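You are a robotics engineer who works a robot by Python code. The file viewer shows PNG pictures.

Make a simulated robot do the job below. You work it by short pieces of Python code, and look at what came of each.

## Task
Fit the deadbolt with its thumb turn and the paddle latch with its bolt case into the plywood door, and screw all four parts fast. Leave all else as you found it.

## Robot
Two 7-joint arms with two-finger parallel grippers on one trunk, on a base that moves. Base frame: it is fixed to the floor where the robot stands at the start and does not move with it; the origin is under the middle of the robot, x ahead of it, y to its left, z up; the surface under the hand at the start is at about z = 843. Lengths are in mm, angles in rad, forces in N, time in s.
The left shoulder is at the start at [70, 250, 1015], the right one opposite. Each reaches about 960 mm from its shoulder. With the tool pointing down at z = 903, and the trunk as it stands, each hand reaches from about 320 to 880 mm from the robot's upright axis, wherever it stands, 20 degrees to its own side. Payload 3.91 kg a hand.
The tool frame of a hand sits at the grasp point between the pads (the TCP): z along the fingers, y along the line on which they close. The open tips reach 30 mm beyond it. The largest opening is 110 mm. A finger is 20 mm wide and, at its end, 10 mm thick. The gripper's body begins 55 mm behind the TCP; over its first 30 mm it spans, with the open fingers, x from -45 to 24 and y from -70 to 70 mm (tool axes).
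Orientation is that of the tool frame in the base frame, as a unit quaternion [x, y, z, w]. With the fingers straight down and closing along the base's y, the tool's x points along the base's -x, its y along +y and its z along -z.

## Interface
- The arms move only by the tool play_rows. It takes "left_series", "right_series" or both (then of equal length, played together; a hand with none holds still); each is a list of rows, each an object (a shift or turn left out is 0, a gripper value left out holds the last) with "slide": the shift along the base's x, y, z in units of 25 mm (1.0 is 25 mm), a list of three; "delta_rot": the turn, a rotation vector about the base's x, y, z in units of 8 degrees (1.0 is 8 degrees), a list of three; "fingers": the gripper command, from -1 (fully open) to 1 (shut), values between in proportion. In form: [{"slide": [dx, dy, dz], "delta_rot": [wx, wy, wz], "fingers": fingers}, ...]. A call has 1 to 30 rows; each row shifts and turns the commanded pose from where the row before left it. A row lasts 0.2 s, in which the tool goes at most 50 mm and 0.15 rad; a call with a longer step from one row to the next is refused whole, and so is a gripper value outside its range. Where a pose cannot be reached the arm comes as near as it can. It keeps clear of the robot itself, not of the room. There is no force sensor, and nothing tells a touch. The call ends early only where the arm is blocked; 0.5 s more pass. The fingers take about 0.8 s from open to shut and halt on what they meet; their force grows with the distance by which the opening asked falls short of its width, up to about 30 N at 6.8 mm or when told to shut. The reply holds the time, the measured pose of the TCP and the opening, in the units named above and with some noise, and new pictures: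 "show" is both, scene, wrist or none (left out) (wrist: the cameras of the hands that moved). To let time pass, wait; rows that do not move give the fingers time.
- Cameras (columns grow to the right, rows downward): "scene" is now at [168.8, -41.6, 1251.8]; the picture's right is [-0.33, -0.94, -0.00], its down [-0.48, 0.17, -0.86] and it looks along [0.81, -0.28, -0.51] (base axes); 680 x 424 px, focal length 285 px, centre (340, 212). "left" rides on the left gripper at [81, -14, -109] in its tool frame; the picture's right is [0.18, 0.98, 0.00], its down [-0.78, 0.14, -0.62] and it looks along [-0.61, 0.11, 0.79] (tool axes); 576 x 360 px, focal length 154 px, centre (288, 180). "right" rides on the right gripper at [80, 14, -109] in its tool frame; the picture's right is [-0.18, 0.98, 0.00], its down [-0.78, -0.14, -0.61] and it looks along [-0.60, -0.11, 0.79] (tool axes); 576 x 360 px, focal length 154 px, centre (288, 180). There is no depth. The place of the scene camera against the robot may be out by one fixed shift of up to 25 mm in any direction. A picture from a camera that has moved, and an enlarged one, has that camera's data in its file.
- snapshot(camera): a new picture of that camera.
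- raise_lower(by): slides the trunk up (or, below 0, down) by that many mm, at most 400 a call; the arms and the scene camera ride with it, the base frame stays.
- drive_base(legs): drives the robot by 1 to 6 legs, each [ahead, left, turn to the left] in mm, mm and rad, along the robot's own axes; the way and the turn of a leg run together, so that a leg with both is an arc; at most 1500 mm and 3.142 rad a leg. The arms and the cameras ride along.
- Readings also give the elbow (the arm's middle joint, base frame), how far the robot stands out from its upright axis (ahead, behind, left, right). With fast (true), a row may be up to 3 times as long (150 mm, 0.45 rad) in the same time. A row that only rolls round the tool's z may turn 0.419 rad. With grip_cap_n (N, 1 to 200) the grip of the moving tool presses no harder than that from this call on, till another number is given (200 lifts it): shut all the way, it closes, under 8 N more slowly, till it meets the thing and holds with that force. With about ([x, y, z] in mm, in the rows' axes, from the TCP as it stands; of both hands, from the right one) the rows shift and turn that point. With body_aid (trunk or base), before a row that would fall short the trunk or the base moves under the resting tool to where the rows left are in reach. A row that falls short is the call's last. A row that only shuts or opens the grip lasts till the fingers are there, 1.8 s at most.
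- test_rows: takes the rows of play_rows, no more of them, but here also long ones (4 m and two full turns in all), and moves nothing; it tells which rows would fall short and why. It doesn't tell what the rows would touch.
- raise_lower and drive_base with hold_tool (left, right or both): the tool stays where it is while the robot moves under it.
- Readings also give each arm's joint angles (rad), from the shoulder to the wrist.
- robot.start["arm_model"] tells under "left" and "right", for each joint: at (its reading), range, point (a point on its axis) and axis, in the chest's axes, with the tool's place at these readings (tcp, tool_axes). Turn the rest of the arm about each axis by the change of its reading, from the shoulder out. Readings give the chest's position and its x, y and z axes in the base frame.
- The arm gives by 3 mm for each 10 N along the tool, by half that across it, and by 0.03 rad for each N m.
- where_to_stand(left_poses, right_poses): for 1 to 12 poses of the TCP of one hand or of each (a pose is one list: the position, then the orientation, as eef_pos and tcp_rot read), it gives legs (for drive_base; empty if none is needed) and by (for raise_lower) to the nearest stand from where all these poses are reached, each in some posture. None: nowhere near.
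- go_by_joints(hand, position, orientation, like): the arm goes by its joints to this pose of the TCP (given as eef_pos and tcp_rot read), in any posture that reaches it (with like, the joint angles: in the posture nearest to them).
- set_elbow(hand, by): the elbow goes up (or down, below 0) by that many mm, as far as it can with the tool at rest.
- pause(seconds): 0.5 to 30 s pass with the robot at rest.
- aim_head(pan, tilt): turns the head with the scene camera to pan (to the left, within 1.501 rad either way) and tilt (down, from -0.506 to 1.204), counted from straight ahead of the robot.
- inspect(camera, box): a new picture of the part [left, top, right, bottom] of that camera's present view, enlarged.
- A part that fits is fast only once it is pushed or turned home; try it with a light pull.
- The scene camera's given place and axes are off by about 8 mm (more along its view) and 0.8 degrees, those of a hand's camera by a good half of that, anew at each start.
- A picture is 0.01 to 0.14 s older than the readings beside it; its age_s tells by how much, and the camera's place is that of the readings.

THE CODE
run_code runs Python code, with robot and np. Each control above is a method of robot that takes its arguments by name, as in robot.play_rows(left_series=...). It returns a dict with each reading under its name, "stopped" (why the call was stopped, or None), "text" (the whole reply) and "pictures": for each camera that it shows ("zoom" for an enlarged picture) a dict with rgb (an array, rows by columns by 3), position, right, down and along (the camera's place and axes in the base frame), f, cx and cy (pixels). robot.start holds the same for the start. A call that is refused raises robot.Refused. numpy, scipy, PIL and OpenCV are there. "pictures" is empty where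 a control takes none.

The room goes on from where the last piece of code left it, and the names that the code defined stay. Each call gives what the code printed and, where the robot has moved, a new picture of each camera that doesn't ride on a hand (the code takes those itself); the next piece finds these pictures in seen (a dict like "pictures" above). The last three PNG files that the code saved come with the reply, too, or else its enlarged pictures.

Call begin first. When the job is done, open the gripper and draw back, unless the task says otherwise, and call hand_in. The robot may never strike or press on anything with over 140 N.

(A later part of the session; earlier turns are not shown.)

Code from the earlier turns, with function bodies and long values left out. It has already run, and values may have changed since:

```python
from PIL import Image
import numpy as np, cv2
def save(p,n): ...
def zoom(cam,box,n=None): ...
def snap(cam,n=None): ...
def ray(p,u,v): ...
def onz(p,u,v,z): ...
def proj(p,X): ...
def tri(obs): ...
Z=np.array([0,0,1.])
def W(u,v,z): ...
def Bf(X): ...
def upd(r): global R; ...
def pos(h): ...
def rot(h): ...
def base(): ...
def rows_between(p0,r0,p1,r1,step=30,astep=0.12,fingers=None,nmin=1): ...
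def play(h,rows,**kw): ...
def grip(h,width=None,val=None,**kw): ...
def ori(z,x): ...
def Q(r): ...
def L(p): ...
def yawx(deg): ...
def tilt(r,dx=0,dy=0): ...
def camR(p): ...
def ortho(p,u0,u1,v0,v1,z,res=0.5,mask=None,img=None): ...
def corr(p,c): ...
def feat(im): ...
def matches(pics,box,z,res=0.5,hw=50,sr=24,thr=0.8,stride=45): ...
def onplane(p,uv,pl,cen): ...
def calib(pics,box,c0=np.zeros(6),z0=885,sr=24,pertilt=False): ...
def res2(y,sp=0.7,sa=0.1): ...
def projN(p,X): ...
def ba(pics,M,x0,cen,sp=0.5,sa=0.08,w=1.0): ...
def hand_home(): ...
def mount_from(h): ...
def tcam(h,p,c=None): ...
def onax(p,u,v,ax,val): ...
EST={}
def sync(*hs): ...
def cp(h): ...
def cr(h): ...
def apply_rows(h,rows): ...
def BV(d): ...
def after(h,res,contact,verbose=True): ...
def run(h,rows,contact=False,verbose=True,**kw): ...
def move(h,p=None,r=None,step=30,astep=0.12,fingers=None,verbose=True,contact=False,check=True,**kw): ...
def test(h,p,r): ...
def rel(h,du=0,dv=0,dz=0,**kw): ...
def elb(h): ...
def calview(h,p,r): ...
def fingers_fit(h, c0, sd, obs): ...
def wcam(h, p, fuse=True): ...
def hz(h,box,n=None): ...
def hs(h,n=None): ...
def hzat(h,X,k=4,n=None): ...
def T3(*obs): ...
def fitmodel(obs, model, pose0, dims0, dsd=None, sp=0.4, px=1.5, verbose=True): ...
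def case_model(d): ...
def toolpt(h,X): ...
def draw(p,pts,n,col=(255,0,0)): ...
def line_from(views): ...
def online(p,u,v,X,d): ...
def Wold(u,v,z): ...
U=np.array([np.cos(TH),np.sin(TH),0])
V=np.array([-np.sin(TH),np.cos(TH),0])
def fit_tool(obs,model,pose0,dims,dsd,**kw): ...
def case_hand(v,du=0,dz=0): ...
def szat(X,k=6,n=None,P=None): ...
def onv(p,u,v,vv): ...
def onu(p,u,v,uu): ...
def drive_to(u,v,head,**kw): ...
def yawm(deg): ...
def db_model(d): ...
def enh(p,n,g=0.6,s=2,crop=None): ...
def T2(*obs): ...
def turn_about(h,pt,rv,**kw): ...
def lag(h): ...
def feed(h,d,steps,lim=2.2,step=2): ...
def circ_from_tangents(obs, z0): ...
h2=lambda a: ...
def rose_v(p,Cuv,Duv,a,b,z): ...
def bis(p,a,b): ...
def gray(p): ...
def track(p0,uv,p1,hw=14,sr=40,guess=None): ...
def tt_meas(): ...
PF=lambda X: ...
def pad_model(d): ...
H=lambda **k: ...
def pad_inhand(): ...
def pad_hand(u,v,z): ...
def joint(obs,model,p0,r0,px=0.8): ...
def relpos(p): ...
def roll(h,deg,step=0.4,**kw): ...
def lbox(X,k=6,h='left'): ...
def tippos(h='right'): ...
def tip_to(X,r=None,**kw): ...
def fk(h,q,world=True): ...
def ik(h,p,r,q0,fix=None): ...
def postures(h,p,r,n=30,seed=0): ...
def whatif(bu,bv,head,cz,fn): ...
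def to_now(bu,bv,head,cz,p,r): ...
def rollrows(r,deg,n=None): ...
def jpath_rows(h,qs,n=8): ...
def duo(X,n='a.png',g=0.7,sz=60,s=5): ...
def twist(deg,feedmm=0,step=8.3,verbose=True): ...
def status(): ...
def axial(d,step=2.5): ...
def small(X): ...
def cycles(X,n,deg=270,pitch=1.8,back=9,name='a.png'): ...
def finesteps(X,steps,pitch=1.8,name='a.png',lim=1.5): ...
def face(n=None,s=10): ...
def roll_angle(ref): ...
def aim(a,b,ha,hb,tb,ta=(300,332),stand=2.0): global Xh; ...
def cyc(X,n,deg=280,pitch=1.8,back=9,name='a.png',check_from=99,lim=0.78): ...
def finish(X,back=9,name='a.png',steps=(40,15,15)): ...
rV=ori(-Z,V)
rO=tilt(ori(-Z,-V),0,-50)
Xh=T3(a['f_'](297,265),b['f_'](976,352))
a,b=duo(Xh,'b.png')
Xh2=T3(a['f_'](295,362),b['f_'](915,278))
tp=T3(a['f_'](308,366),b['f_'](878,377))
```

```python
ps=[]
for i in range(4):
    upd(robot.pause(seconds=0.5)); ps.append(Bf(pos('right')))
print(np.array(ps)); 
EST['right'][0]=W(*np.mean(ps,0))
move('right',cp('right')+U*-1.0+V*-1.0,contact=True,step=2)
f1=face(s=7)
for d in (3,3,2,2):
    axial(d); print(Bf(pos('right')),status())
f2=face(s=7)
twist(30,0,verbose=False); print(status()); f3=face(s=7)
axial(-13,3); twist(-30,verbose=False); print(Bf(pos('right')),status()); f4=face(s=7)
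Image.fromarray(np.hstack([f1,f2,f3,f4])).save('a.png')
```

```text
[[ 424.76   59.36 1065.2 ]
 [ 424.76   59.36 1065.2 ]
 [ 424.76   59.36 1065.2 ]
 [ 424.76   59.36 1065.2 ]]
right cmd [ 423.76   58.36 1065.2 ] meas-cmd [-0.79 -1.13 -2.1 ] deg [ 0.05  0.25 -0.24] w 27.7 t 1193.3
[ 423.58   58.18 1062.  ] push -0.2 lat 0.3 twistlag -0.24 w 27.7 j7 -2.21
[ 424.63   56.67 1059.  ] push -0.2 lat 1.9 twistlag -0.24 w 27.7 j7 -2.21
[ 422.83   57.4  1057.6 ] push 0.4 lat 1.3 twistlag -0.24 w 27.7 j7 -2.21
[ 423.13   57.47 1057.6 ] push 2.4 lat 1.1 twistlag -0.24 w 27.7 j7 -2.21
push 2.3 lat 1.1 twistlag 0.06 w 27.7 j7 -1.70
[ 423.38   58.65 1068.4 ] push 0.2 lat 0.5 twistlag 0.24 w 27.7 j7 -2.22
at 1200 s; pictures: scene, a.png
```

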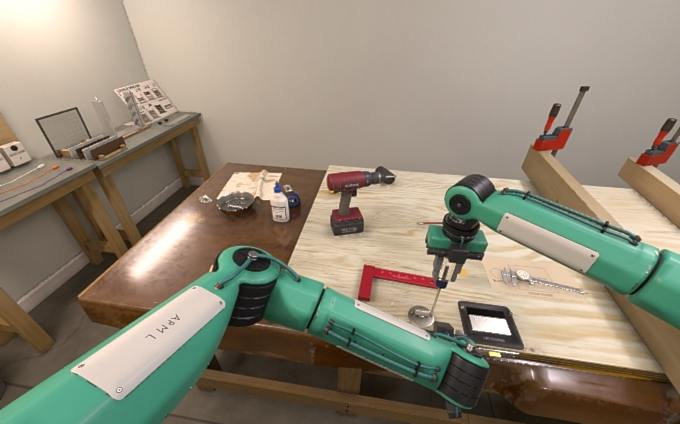

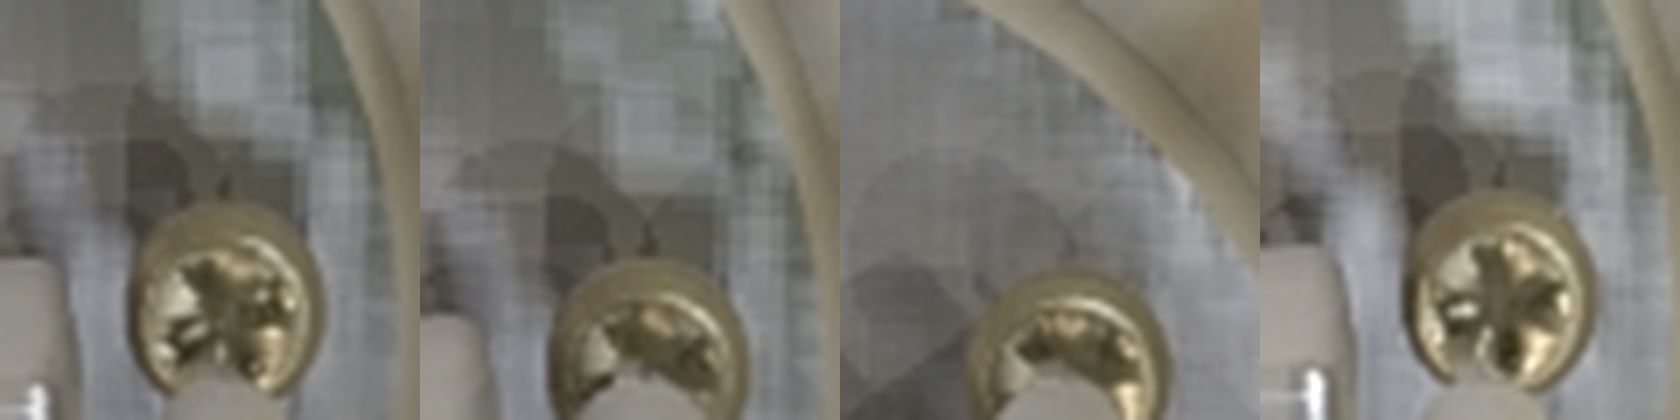

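```python
def zmeas(): return pos('right')[2]
def vcyc(X,n,zc,deg=280,pitch=1.8,over=4,name='a.png',check=False,lim=1.0):
    """zc: TCP height at contact; returns new zc, done"""
    rows=[]; done=False
    for i in range(n):
        EST['right'][0][2]=zmeas()
        axial(cp('right')[2]-(zc-over),3); z0=zmeas(); s0=status(); im=[small(X)]; tot=0; log=[]; hits=0
        for d in ([deg] if not check else [70]+[35]*int((deg-70)/35)):
            twist(d,pitch*d/360,verbose=False); tot+=d; lg=float(status().split()[5]); log.append((lg,round(zmeas(),1)))
            hits=hits+1 if lg>=lim else 0
            if hits>=2: done=True; break
        zc=zmeas(); s1=status(); im.append(small(X))
        axial(-(zc+5-cp('right')[2]),3); zb=zmeas()-cp('right')[2]; twist(-tot,verbose=False); im.append(small(X)); rows.append(np.hstack(im))
        print(i,'z %.1f -> %.1f'%(z0,zc),s0,'|',s1,'| turned',tot,log,'free err %.1f %.1f'%(zb,zmeas()-cp('right')[2]))
        if done: break
    Image.fromarray(np.vstack(rows)).save(name); return zc,done
zc,done=vcyc(Xh-Z*4,2,1057.6)
a,b=duo(Xh,'b.png')
```

```text
0 z 1058.4 -> 1056.5 push 4.8 lat 2.1 twistlag -0.08 w 27.7 j7 -2.22 | push 4.3 lat 1.1 twistlag 0.00 w 27.7 j7 2.61 | turned 280 [(0.0, np.float64(1056.5))] free err 0.9 0.1
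1 z 1058.9 -> 1055.9 push 6.4 lat 2.1 twistlag 0.17 w 27.7 j7 -2.22 | push 4.8 lat 0.4 twistlag 0.11 w 27.7 j7 2.60 | turned 280 [(0.11, np.float64(1055.9))] free err 2.3 2.1
at 1234 s; pictures: scene, a.png, b.png
```

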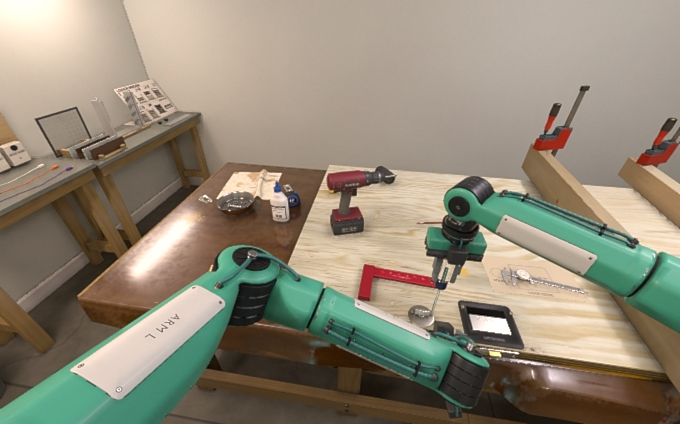

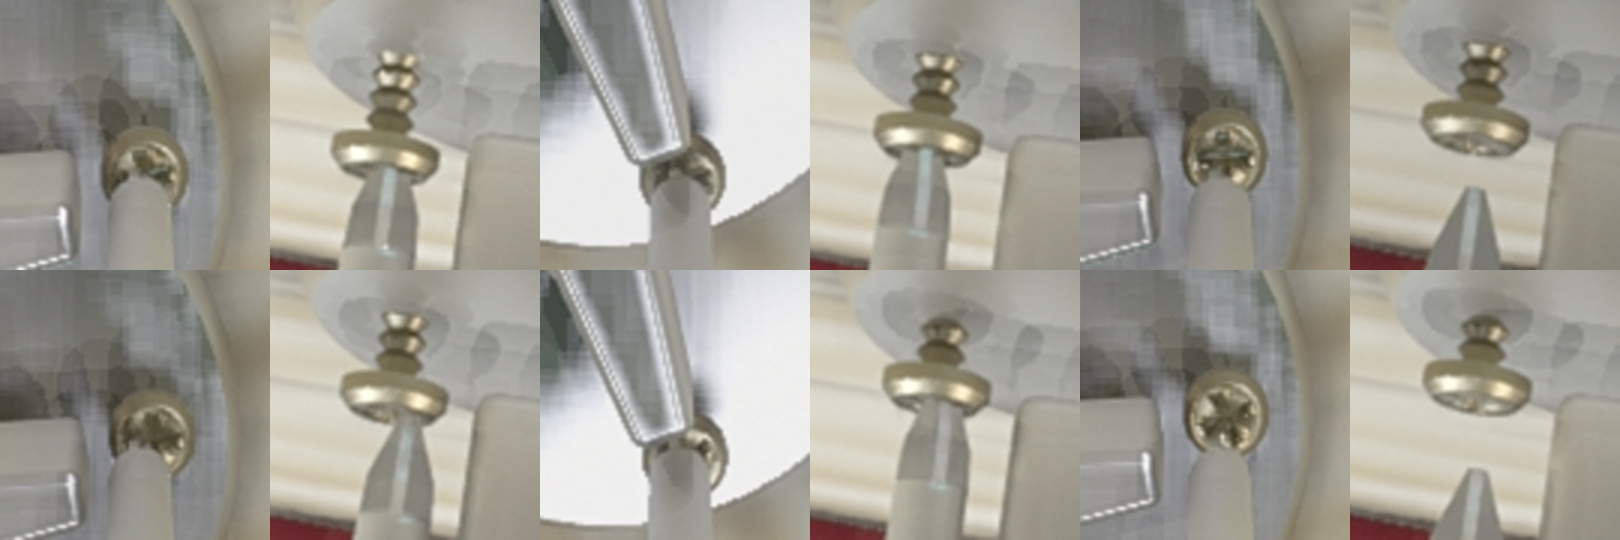

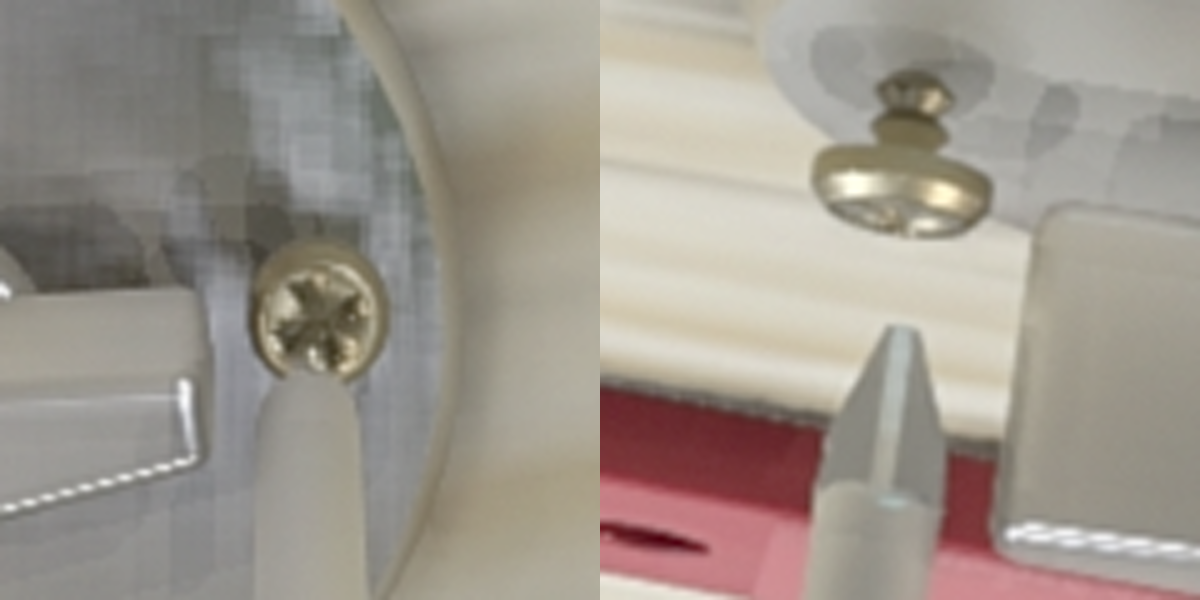

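```python
move('right',cp('right')+U*0.5+V*0.7,contact=True,step=2,verbose=False)
zc,done=vcyc(Xh-Z*6,2,zc-0.5)
a,b=duo(Xh-Z*5,'b.png')
```

```text
0 z 1055.3 -> 1054.1 push 3.9 lat 1.8 twistlag 0.01 w 27.7 j7 -2.22 | push 4.1 lat 1.5 twistlag -0.11 w 27.7 j7 2.59 | turned 280 [(-0.11, np.float64(1054.1))] free err 0.8 3.2
1 z 1054.5 -> 1052.1 push 4.4 lat 1.7 twistlag -0.24 w 27.7 j7 -2.22 | push 3.4 lat 0.4 twistlag 0.11 w 27.7 j7 2.58 | turned 280 [(0.11, np.float64(1052.1))] free err 0.3 0.6
at 1271 s; pictures: scene, a.png, b.png
```

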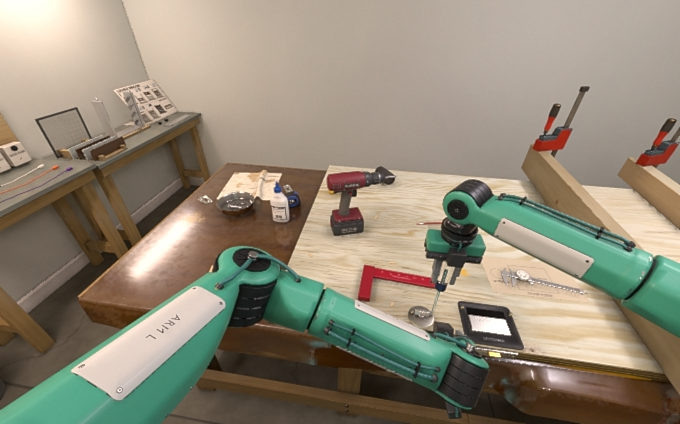

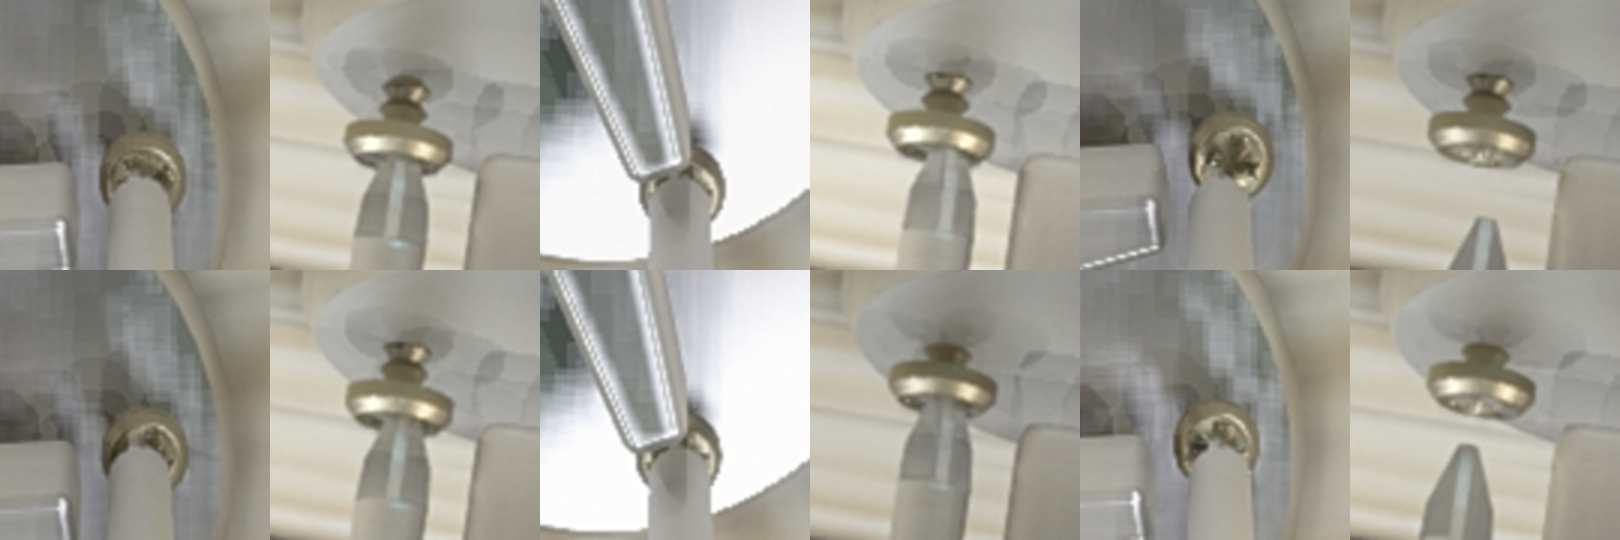

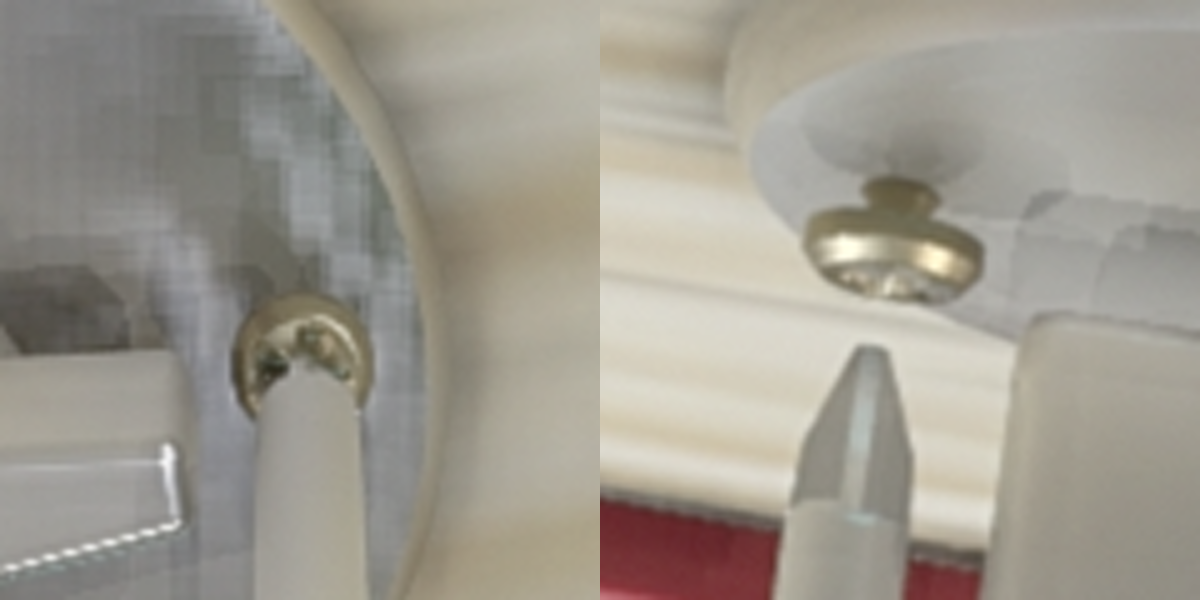

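```python
zc,done=vcyc(Xh-Z*7,2,zc,over=5,check=True,lim=0.9)
a,b=duo(Xh-Z*7,'b.png')
```

```text
0 z 1052.2 -> 1051.9 push 5.1 lat 0.8 twistlag -0.17 w 27.7 j7 -2.22 | push 6.2 lat 1.1 twistlag 0.47 w 27.7 j7 2.57 | turned 280 [(0.64, np.float64(1052.3)), (0.66, np.float64(1052.8)), (0.41, np.float64(1053.0)), (0.45, np.float64(1051.9)), (0.42, np.float64(1051.4)), (0.36, np.float64(1051.6)), (0.47, np.float64(1051.9))] free err 0.5 1.3
1 z 1051.4 -> 1050.0 push 4.5 lat 1.4 twistlag 0.08 w 27.7 j7 -2.23 | push 4.3 lat 2.3 twistlag 1.40 w 27.7 j7 1.96 | turned 245 [(0.87, np.float64(1051.2)), (0.77, np.float64(1051.9)), (0.82, np.float64(1051.7)), (0.78, np.float64(1051.6)), (1.55, np.float64(1050.0)), (1.4, np.float64(1050.0))] free err 1.8 1.4
at 1313 s; pictures: scene, a.png, b.png
```

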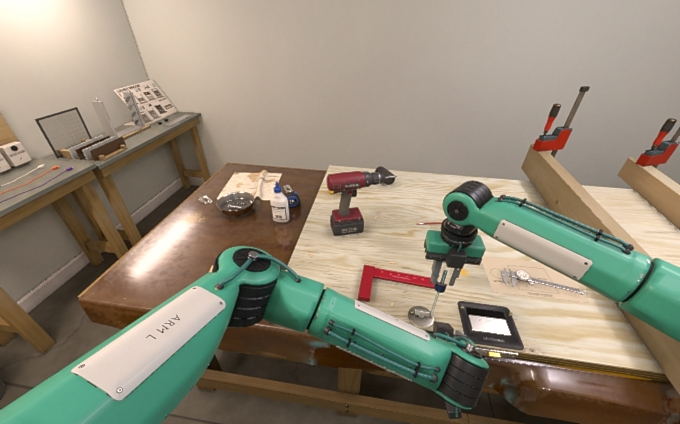

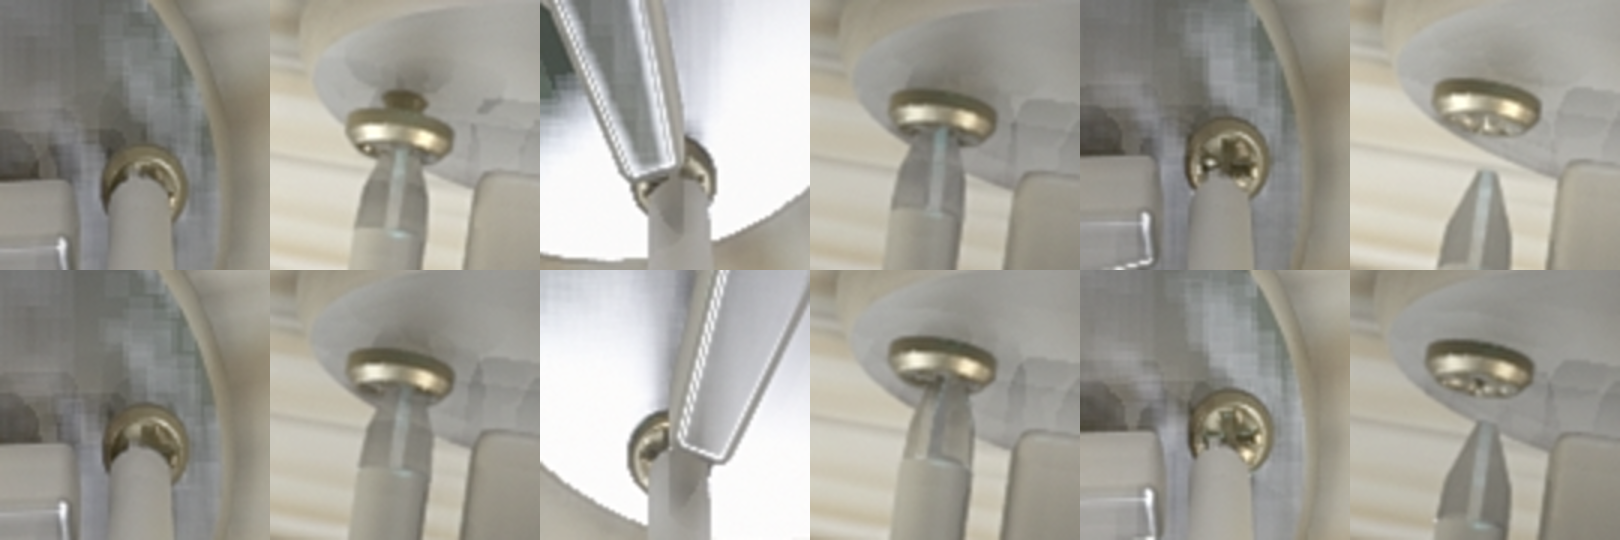

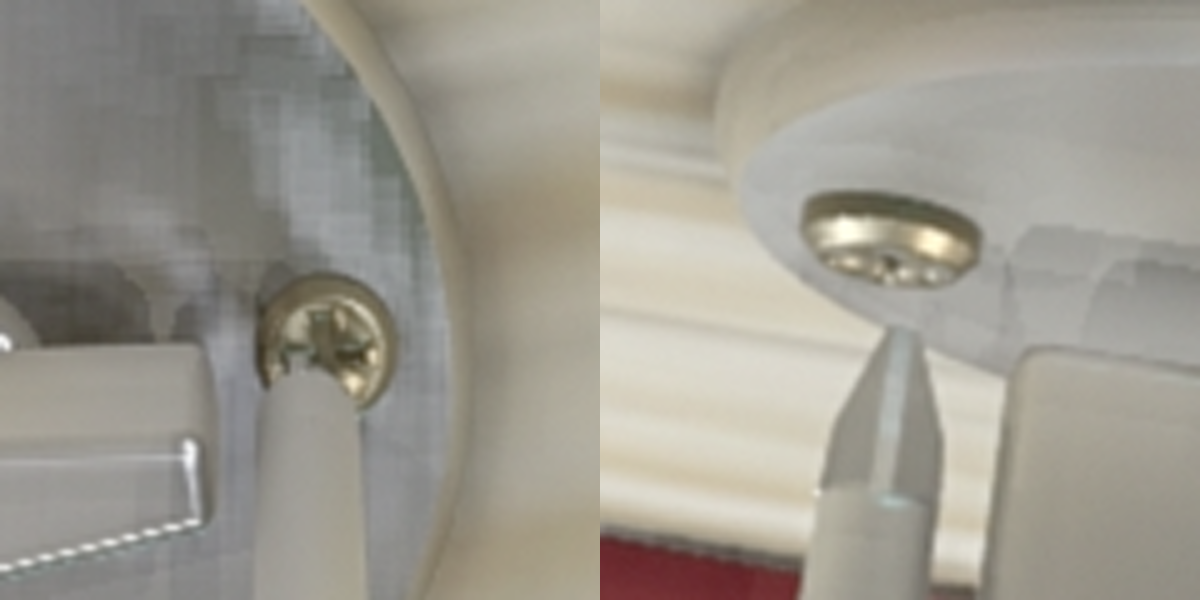

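```python
def vfin(X,zc,over=5,steps=(40,15,15),name='a.png'):
    EST['right'][0][2]=zmeas()
    axial(cp('right')[2]-(zc+13),3); f1=face(s=7); axial(13+over,3); log=[status(),zmeas()]
    for d in steps: twist(d,0,verbose=False); log.append(float(status().split()[5]))
    axial(-13-over,3); twist(-sum(steps),verbose=False); f2=face(s=7); print(log)
    b=duo(X,None,sz=35,s=6)[0]['im'][:,420:]
    Image.fromarray(np.hstack([f1,f2,b])).save(name)
move('right',cp('right')+U*0.6,contact=True,step=2,verbose=False)
vfin(Xh-Z*8,1050.3)
```

```text
['push 5.5 lat 1.2 twistlag 0.33 w 27.7 j7 -2.24', np.float64(1050.8), 1.63, 1.39, 1.78]
at 1323 s; pictures: scene, a.png
```

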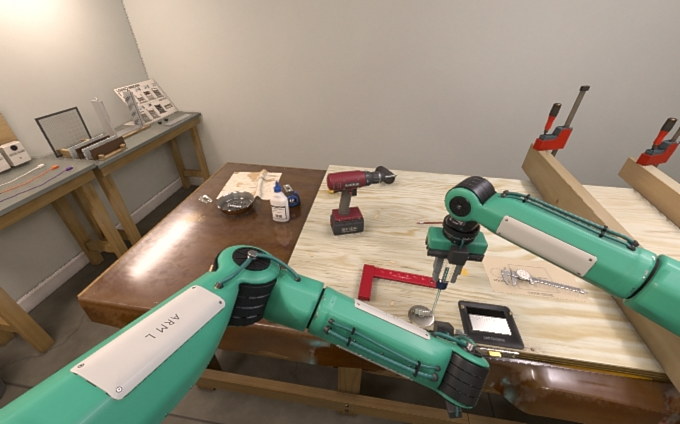

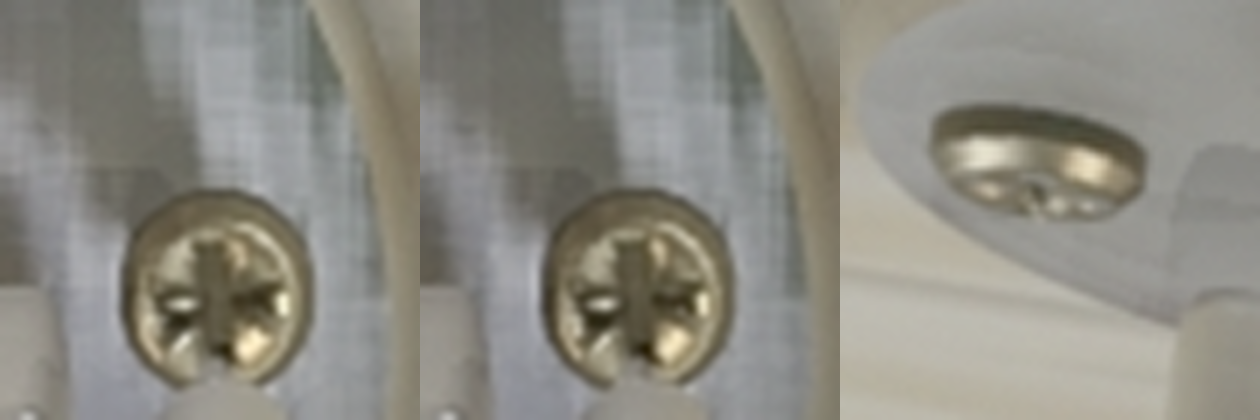

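```python
X5=Xh.copy(); c5=Bf(cp('right')); print(c5)
tip_to(W(Bf(tippos())[0],Bf(tippos())[1],930),step=10,contact=True)
tip_to(W(374,58.5,930),step=15)
rel('left',-35,0,0,step=15)
tip_to(W(374,58.5,914),step=5)
upd(robot.pause(seconds=0.5))
Xh=W(374.3,58.5,899.5)
a,b=duo(Xh,'a.png',sz=80,s=4)
```

```text
[ 424.86   59.06 1063.3 ]
right cmd [ 424.86   59.06 1092.  ] meas-cmd [-0.17 -2.68 -0.4 ] deg [-0.11  0.23  0.24] w 27.7 t 1323.8
right cmd [ 373.8   58.7 1092. ] meas-cmd [-1.07 -1.03 -0.7 ] deg [-0.2   0.31  0.08] w 27.7 t 1325.1
left cmd [375.18 -29.66 944.8 ] meas-cmd [-0.29  1.12  0.6 ] deg [-0.18  0.05  0.21] w 110.1 t 1326.1
right cmd [ 374.02   58.84 1076.  ] meas-cmd [-0.35 -0.76 -1.3 ] deg [-0.15  0.23  0.06] w 27.7 t 1327.1
at 1328 s; pictures: scene, a.png
```

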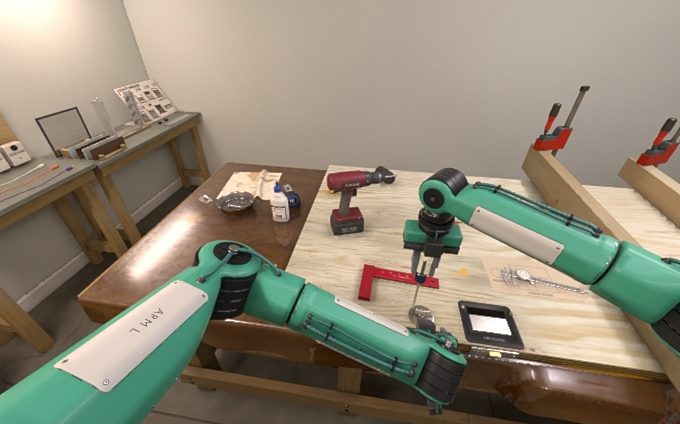

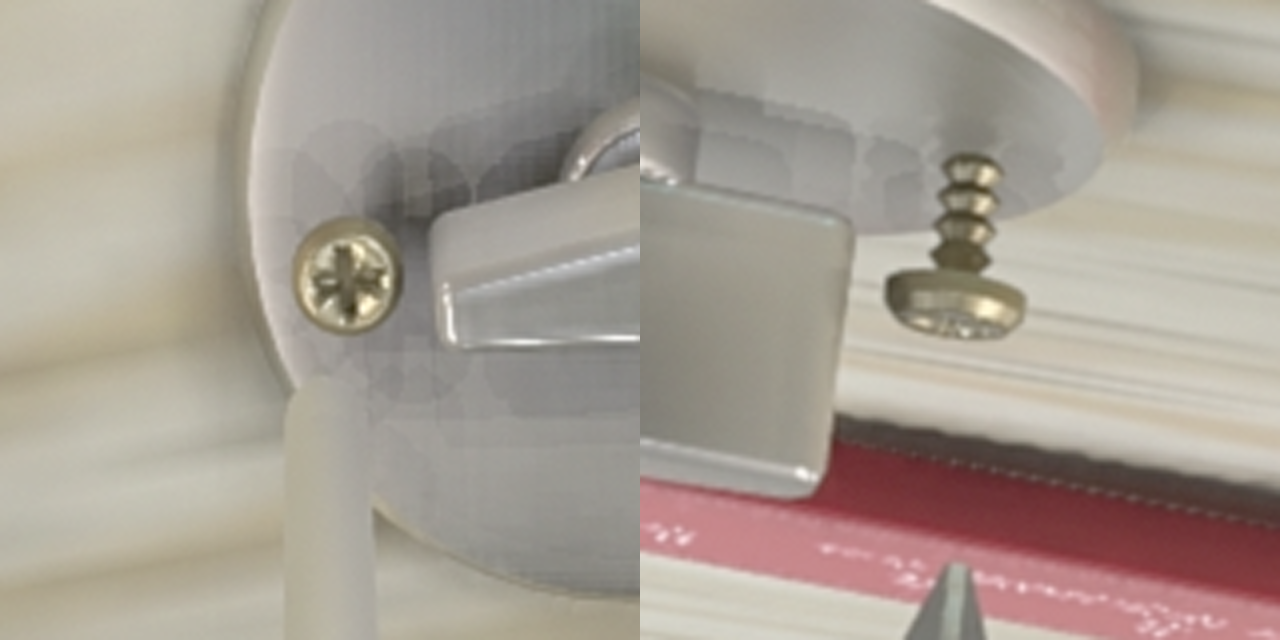

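```python
a,b=aim(a,b,(348,283),(955,327),(958,565),ta=(325,372),stand=3)
print(Bf(Xh),Bf(cp('right')),status())
```

```text
[374.5   61.08 899.24] [0.09, 0.09]
[372.41  59.4  913.96] [0.06, 0.06]
offset [  2.09   1.68 -14.72] tip in tool [  0.94  -1.19 161.78]
right cmd [ 376.04   60.37 1064.02] meas-cmd [-0.59 -0.16 -1.42] deg [0.04 0.2  0.14] w 27.7 t 1329.3
[374.5   61.08 899.24] [ 376.04   60.37 1064.02] push -1.3 lat 0.8 twistlag 0.05 w 27.7 j7 -2.17
at 1330 s; pictures: scene, a.png
```

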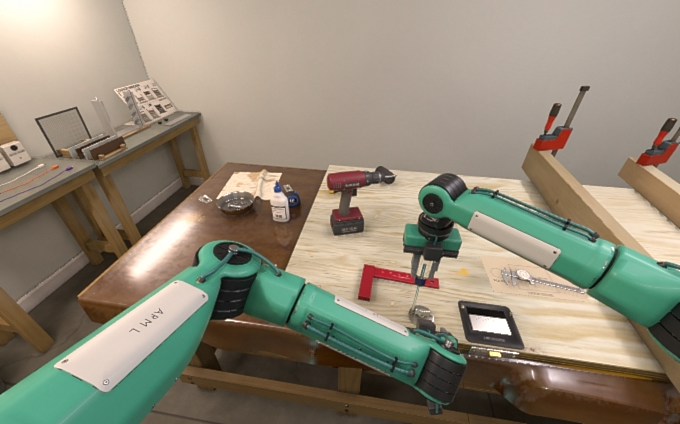

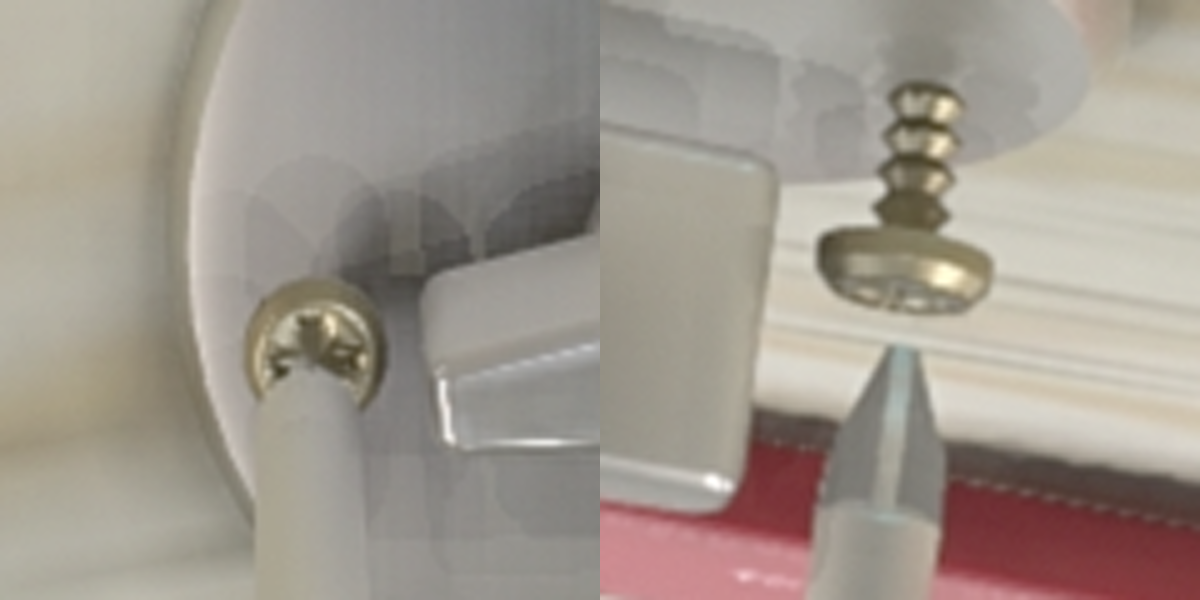

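```python
zc,done=vcyc(Xh-Z*4,3,1058.0,over=5.5)
```

```text
0 z 1059.1 -> 1056.7 push 6.6 lat 1.6 twistlag -0.02 w 27.7 j7 -2.18 | push 5.6 lat 2.8 twistlag 0.33 w 27.7 j7 2.62 | turned 280 [(0.33, np.float64(1056.7))] free err 1.5 1.4
1 z 1056.7 -> 1055.2 push 5.5 lat 1.6 twistlag 0.46 w 27.7 j7 -2.18 | push 5.4 lat 1.9 twistlag 0.33 w 27.7 j7 2.62 | turned 280 [(0.33, np.float64(1055.2))] free err 2.1 0.4
2 z 1054.7 -> 1054.9 push 5.0 lat 1.2 twistlag 0.21 w 27.7 j7 -2.18 | push 6.6 lat 2.3 twistlag 0.33 w 27.7 j7 2.62 | turned 280 [(0.33, np.float64(1054.9))] free err 1.9 3.8
at 1382 s; pictures: scene, a.png
```

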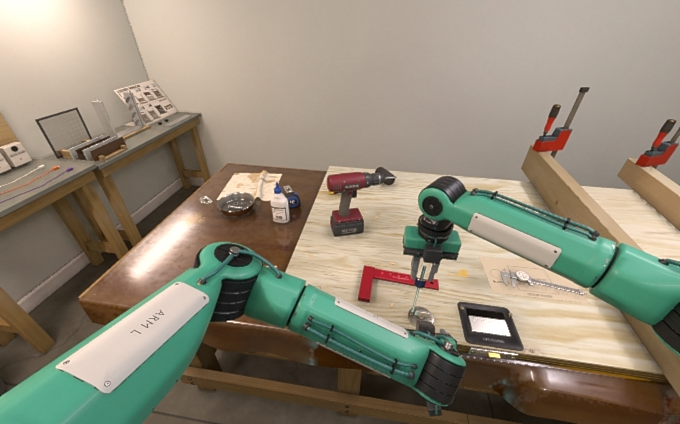

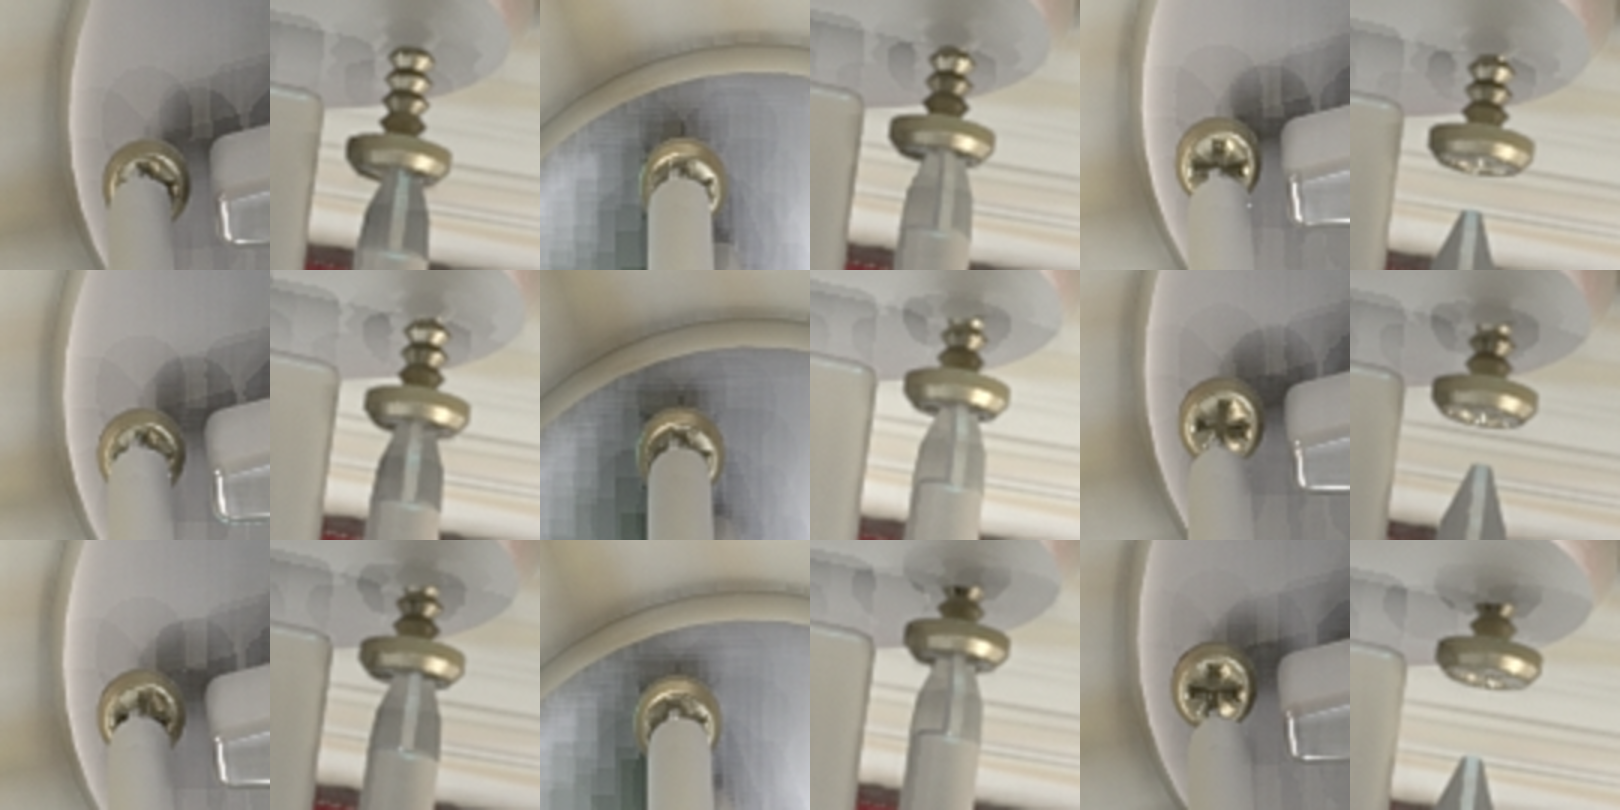

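```python
zc,done=vcyc(Xh-Z*6,1,1053.8,over=5.5,name='b.png')
zc,done=vcyc(Xh-Z*7,2,zc,over=5.5,check=True,lim=1.2)
```

```text
0 z 1053.1 -> 1053.8 push 4.8 lat 0.8 twistlag -0.11 w 27.7 j7 -2.18 | push 6.9 lat 1.7 twistlag 0.80 w 27.7 j7 2.62 | turned 280 [(0.8, np.float64(1053.8))] free err 0.9 0.8
0 z 1052.8 -> 1051.4 push 4.5 lat 2.4 twistlag 0.21 w 27.7 j7 -2.17 | push 4.5 lat 1.3 twistlag 0.33 w 27.7 j7 2.62 | turned 280 [(0.49, np.float64(1051.4)), (0.63, np.float64(1051.2)), (0.64, np.float64(1051.1)), (0.91, np.float64(1050.9)), (0.9, np.float64(1051.6)), (0.44, np.float64(1051.4)), (0.33, np.float64(1051.4))] free err 1.4 0.2
1 z 1052.2 -> 1050.6 push 6.3 lat 1.6 twistlag 0.46 w 27.7 j7 -2.18 | push 5.7 lat 2.1 twistlag 1.62 w 27.7 j7 1.42 | turned 210 [(1.06, np.float64(1051.9)), (0.74, np.float64(1051.7)), (0.89, np.float64(1051.5)), (1.31, np.float64(1049.9)), (1.62, np.float64(1050.6))] free err 2.0 2.5
at 1439 s; pictures: scene, b.png, a.png
```

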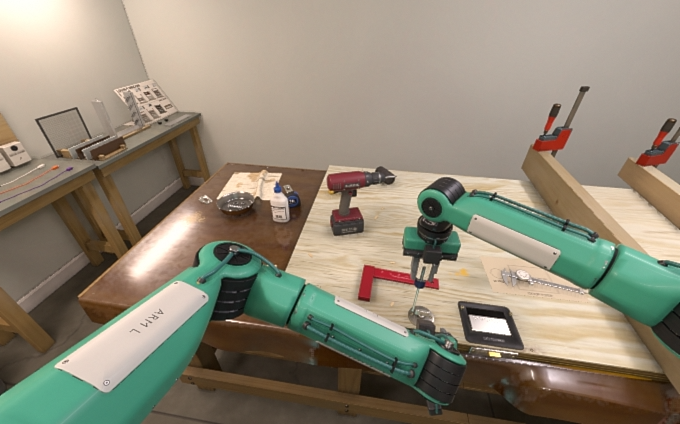

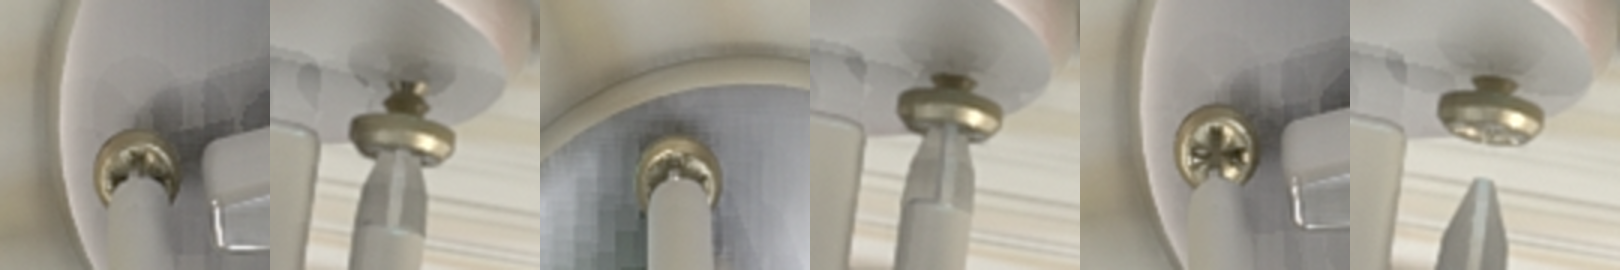

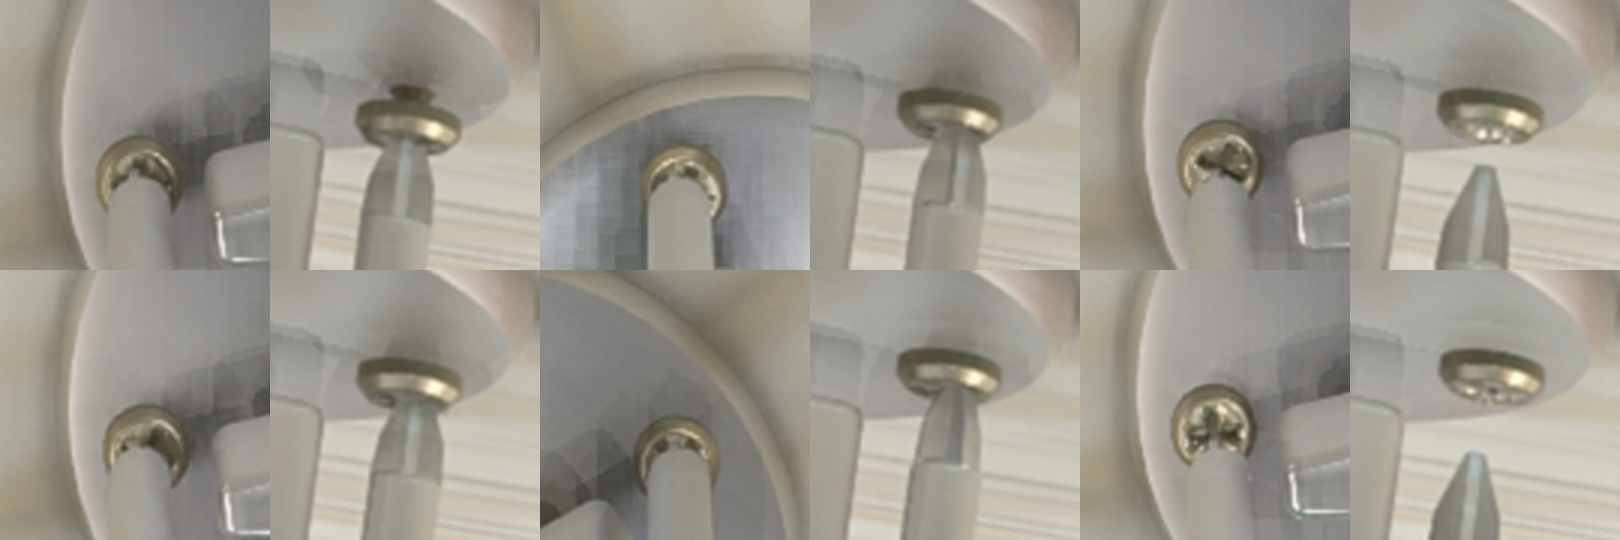

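```python
vfin(Xh-Z*8,1050.5,over=5.5)
```

```text
['push 5.6 lat 3.3 twistlag 0.30 w 27.7 j7 -2.18', np.float64(1050.6), 1.85, 1.6, 1.52]
at 1449 s; pictures: scene, a.png
```

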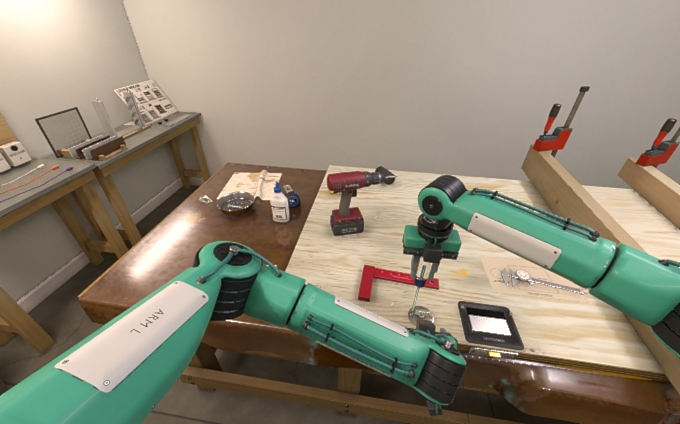

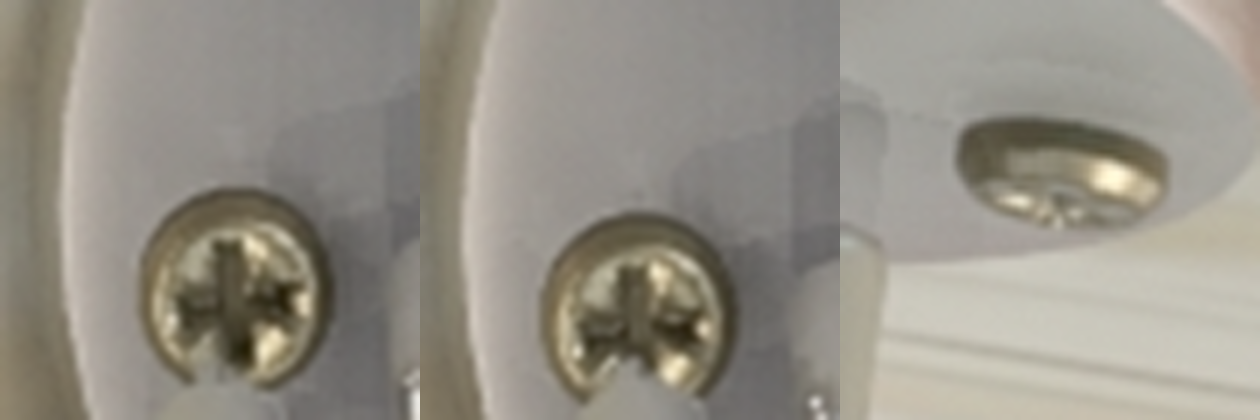

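```python
X6=Xh.copy()
t=Bf(tippos()); tip_to(W(t[0],t[1],935),step=10,contact=True)
tip_to(W(509,98,935),step=20); elb('right')
move('left',W(500,-10,945),rO,step=20); elb('left')
tip_to(W(509,98,912),step=5)
t=robot.test_rows(right_series=rollrows(rV,280)); print(t['text'])
upd(robot.pause(seconds=0.5))
Xh=W(508.7,98,898.5)
a,b=duo(Xh,'a.png',sz=80,s=4)
```

```text
right cmd [ 376.02   60.35 1097.  ] meas-cmd [-1.66 -0.8  -1.1 ] deg [ 0.4  -0.09  0.3 ] w 27.7 t 1449.9
right cmd [ 509.14   98.42 1097.  ] meas-cmd [-1.86  0.77 -1.3 ] deg [ 0.4  -0.09  0.37] w 27.7 t 1451.8
right joints [1.421, 0.616, -1.388, 1.347, 1.424, -1.63, -2.431] elbow [ 733.75 -199.33 1267.4 ]
left cmd [500. -10. 945.] meas-cmd [-0.6   1.87  0.7 ] deg [-0.13  0.13  0.23] w 110.1 t 1453.7
left joints [1.236, -0.276, -1.866, 1.213, 0.435, -1.389, 1.799] elbow [ 146.08 -176.92 1183.8 ]
right cmd [ 509.1    98.19 1074.  ] meas-cmd [-1.16 -0.6  -0.9 ] deg [ 0.32 -0.07  0.22] w 27.7 t 1455.2
every row is in reach
at 1456 s; pictures: scene, a.png
```

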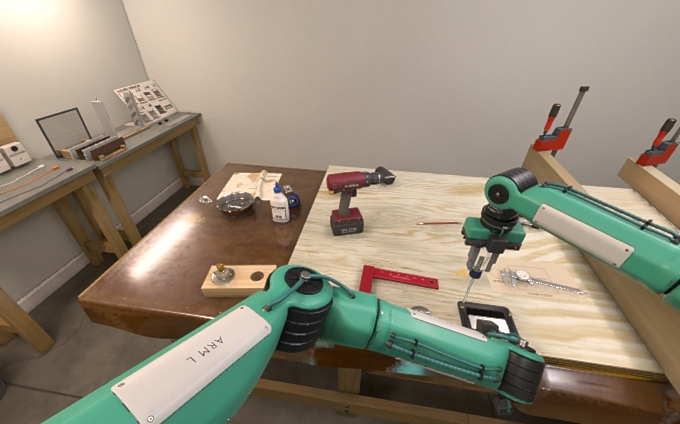

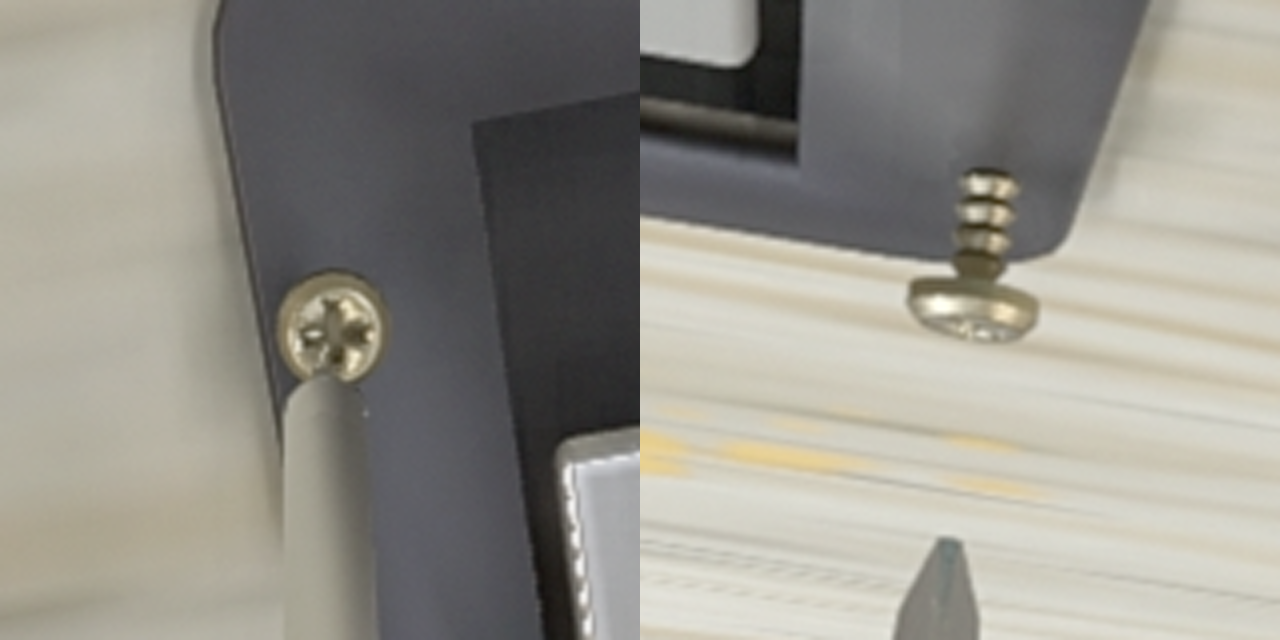

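```python
a,b=aim(a,b,(335,335),(974,330),(948,538),ta=(327,371),stand=3)
print(Bf(Xh),Bf(cp('right')),status())
```

```text
[508.49  97.99 899.04] [0.76, 0.76]
[508.14  99.58 912.5 ] [0.68, 0.68]
offset [  0.35  -1.59 -13.46] tip in tool [  1.32  -0.47 161.32]
right cmd [ 509.22   96.48 1063.36] meas-cmd [-1.01 -1.08  0.44] deg [ 0.26 -0.06  0.18] w 27.7 t 1457.1
[508.49  97.99 899.04] [ 509.22   96.48 1063.36] push 0.6 lat 1.5 twistlag 0.18 w 27.7 j7 -2.43
at 1458 s; pictures: scene, a.png
```

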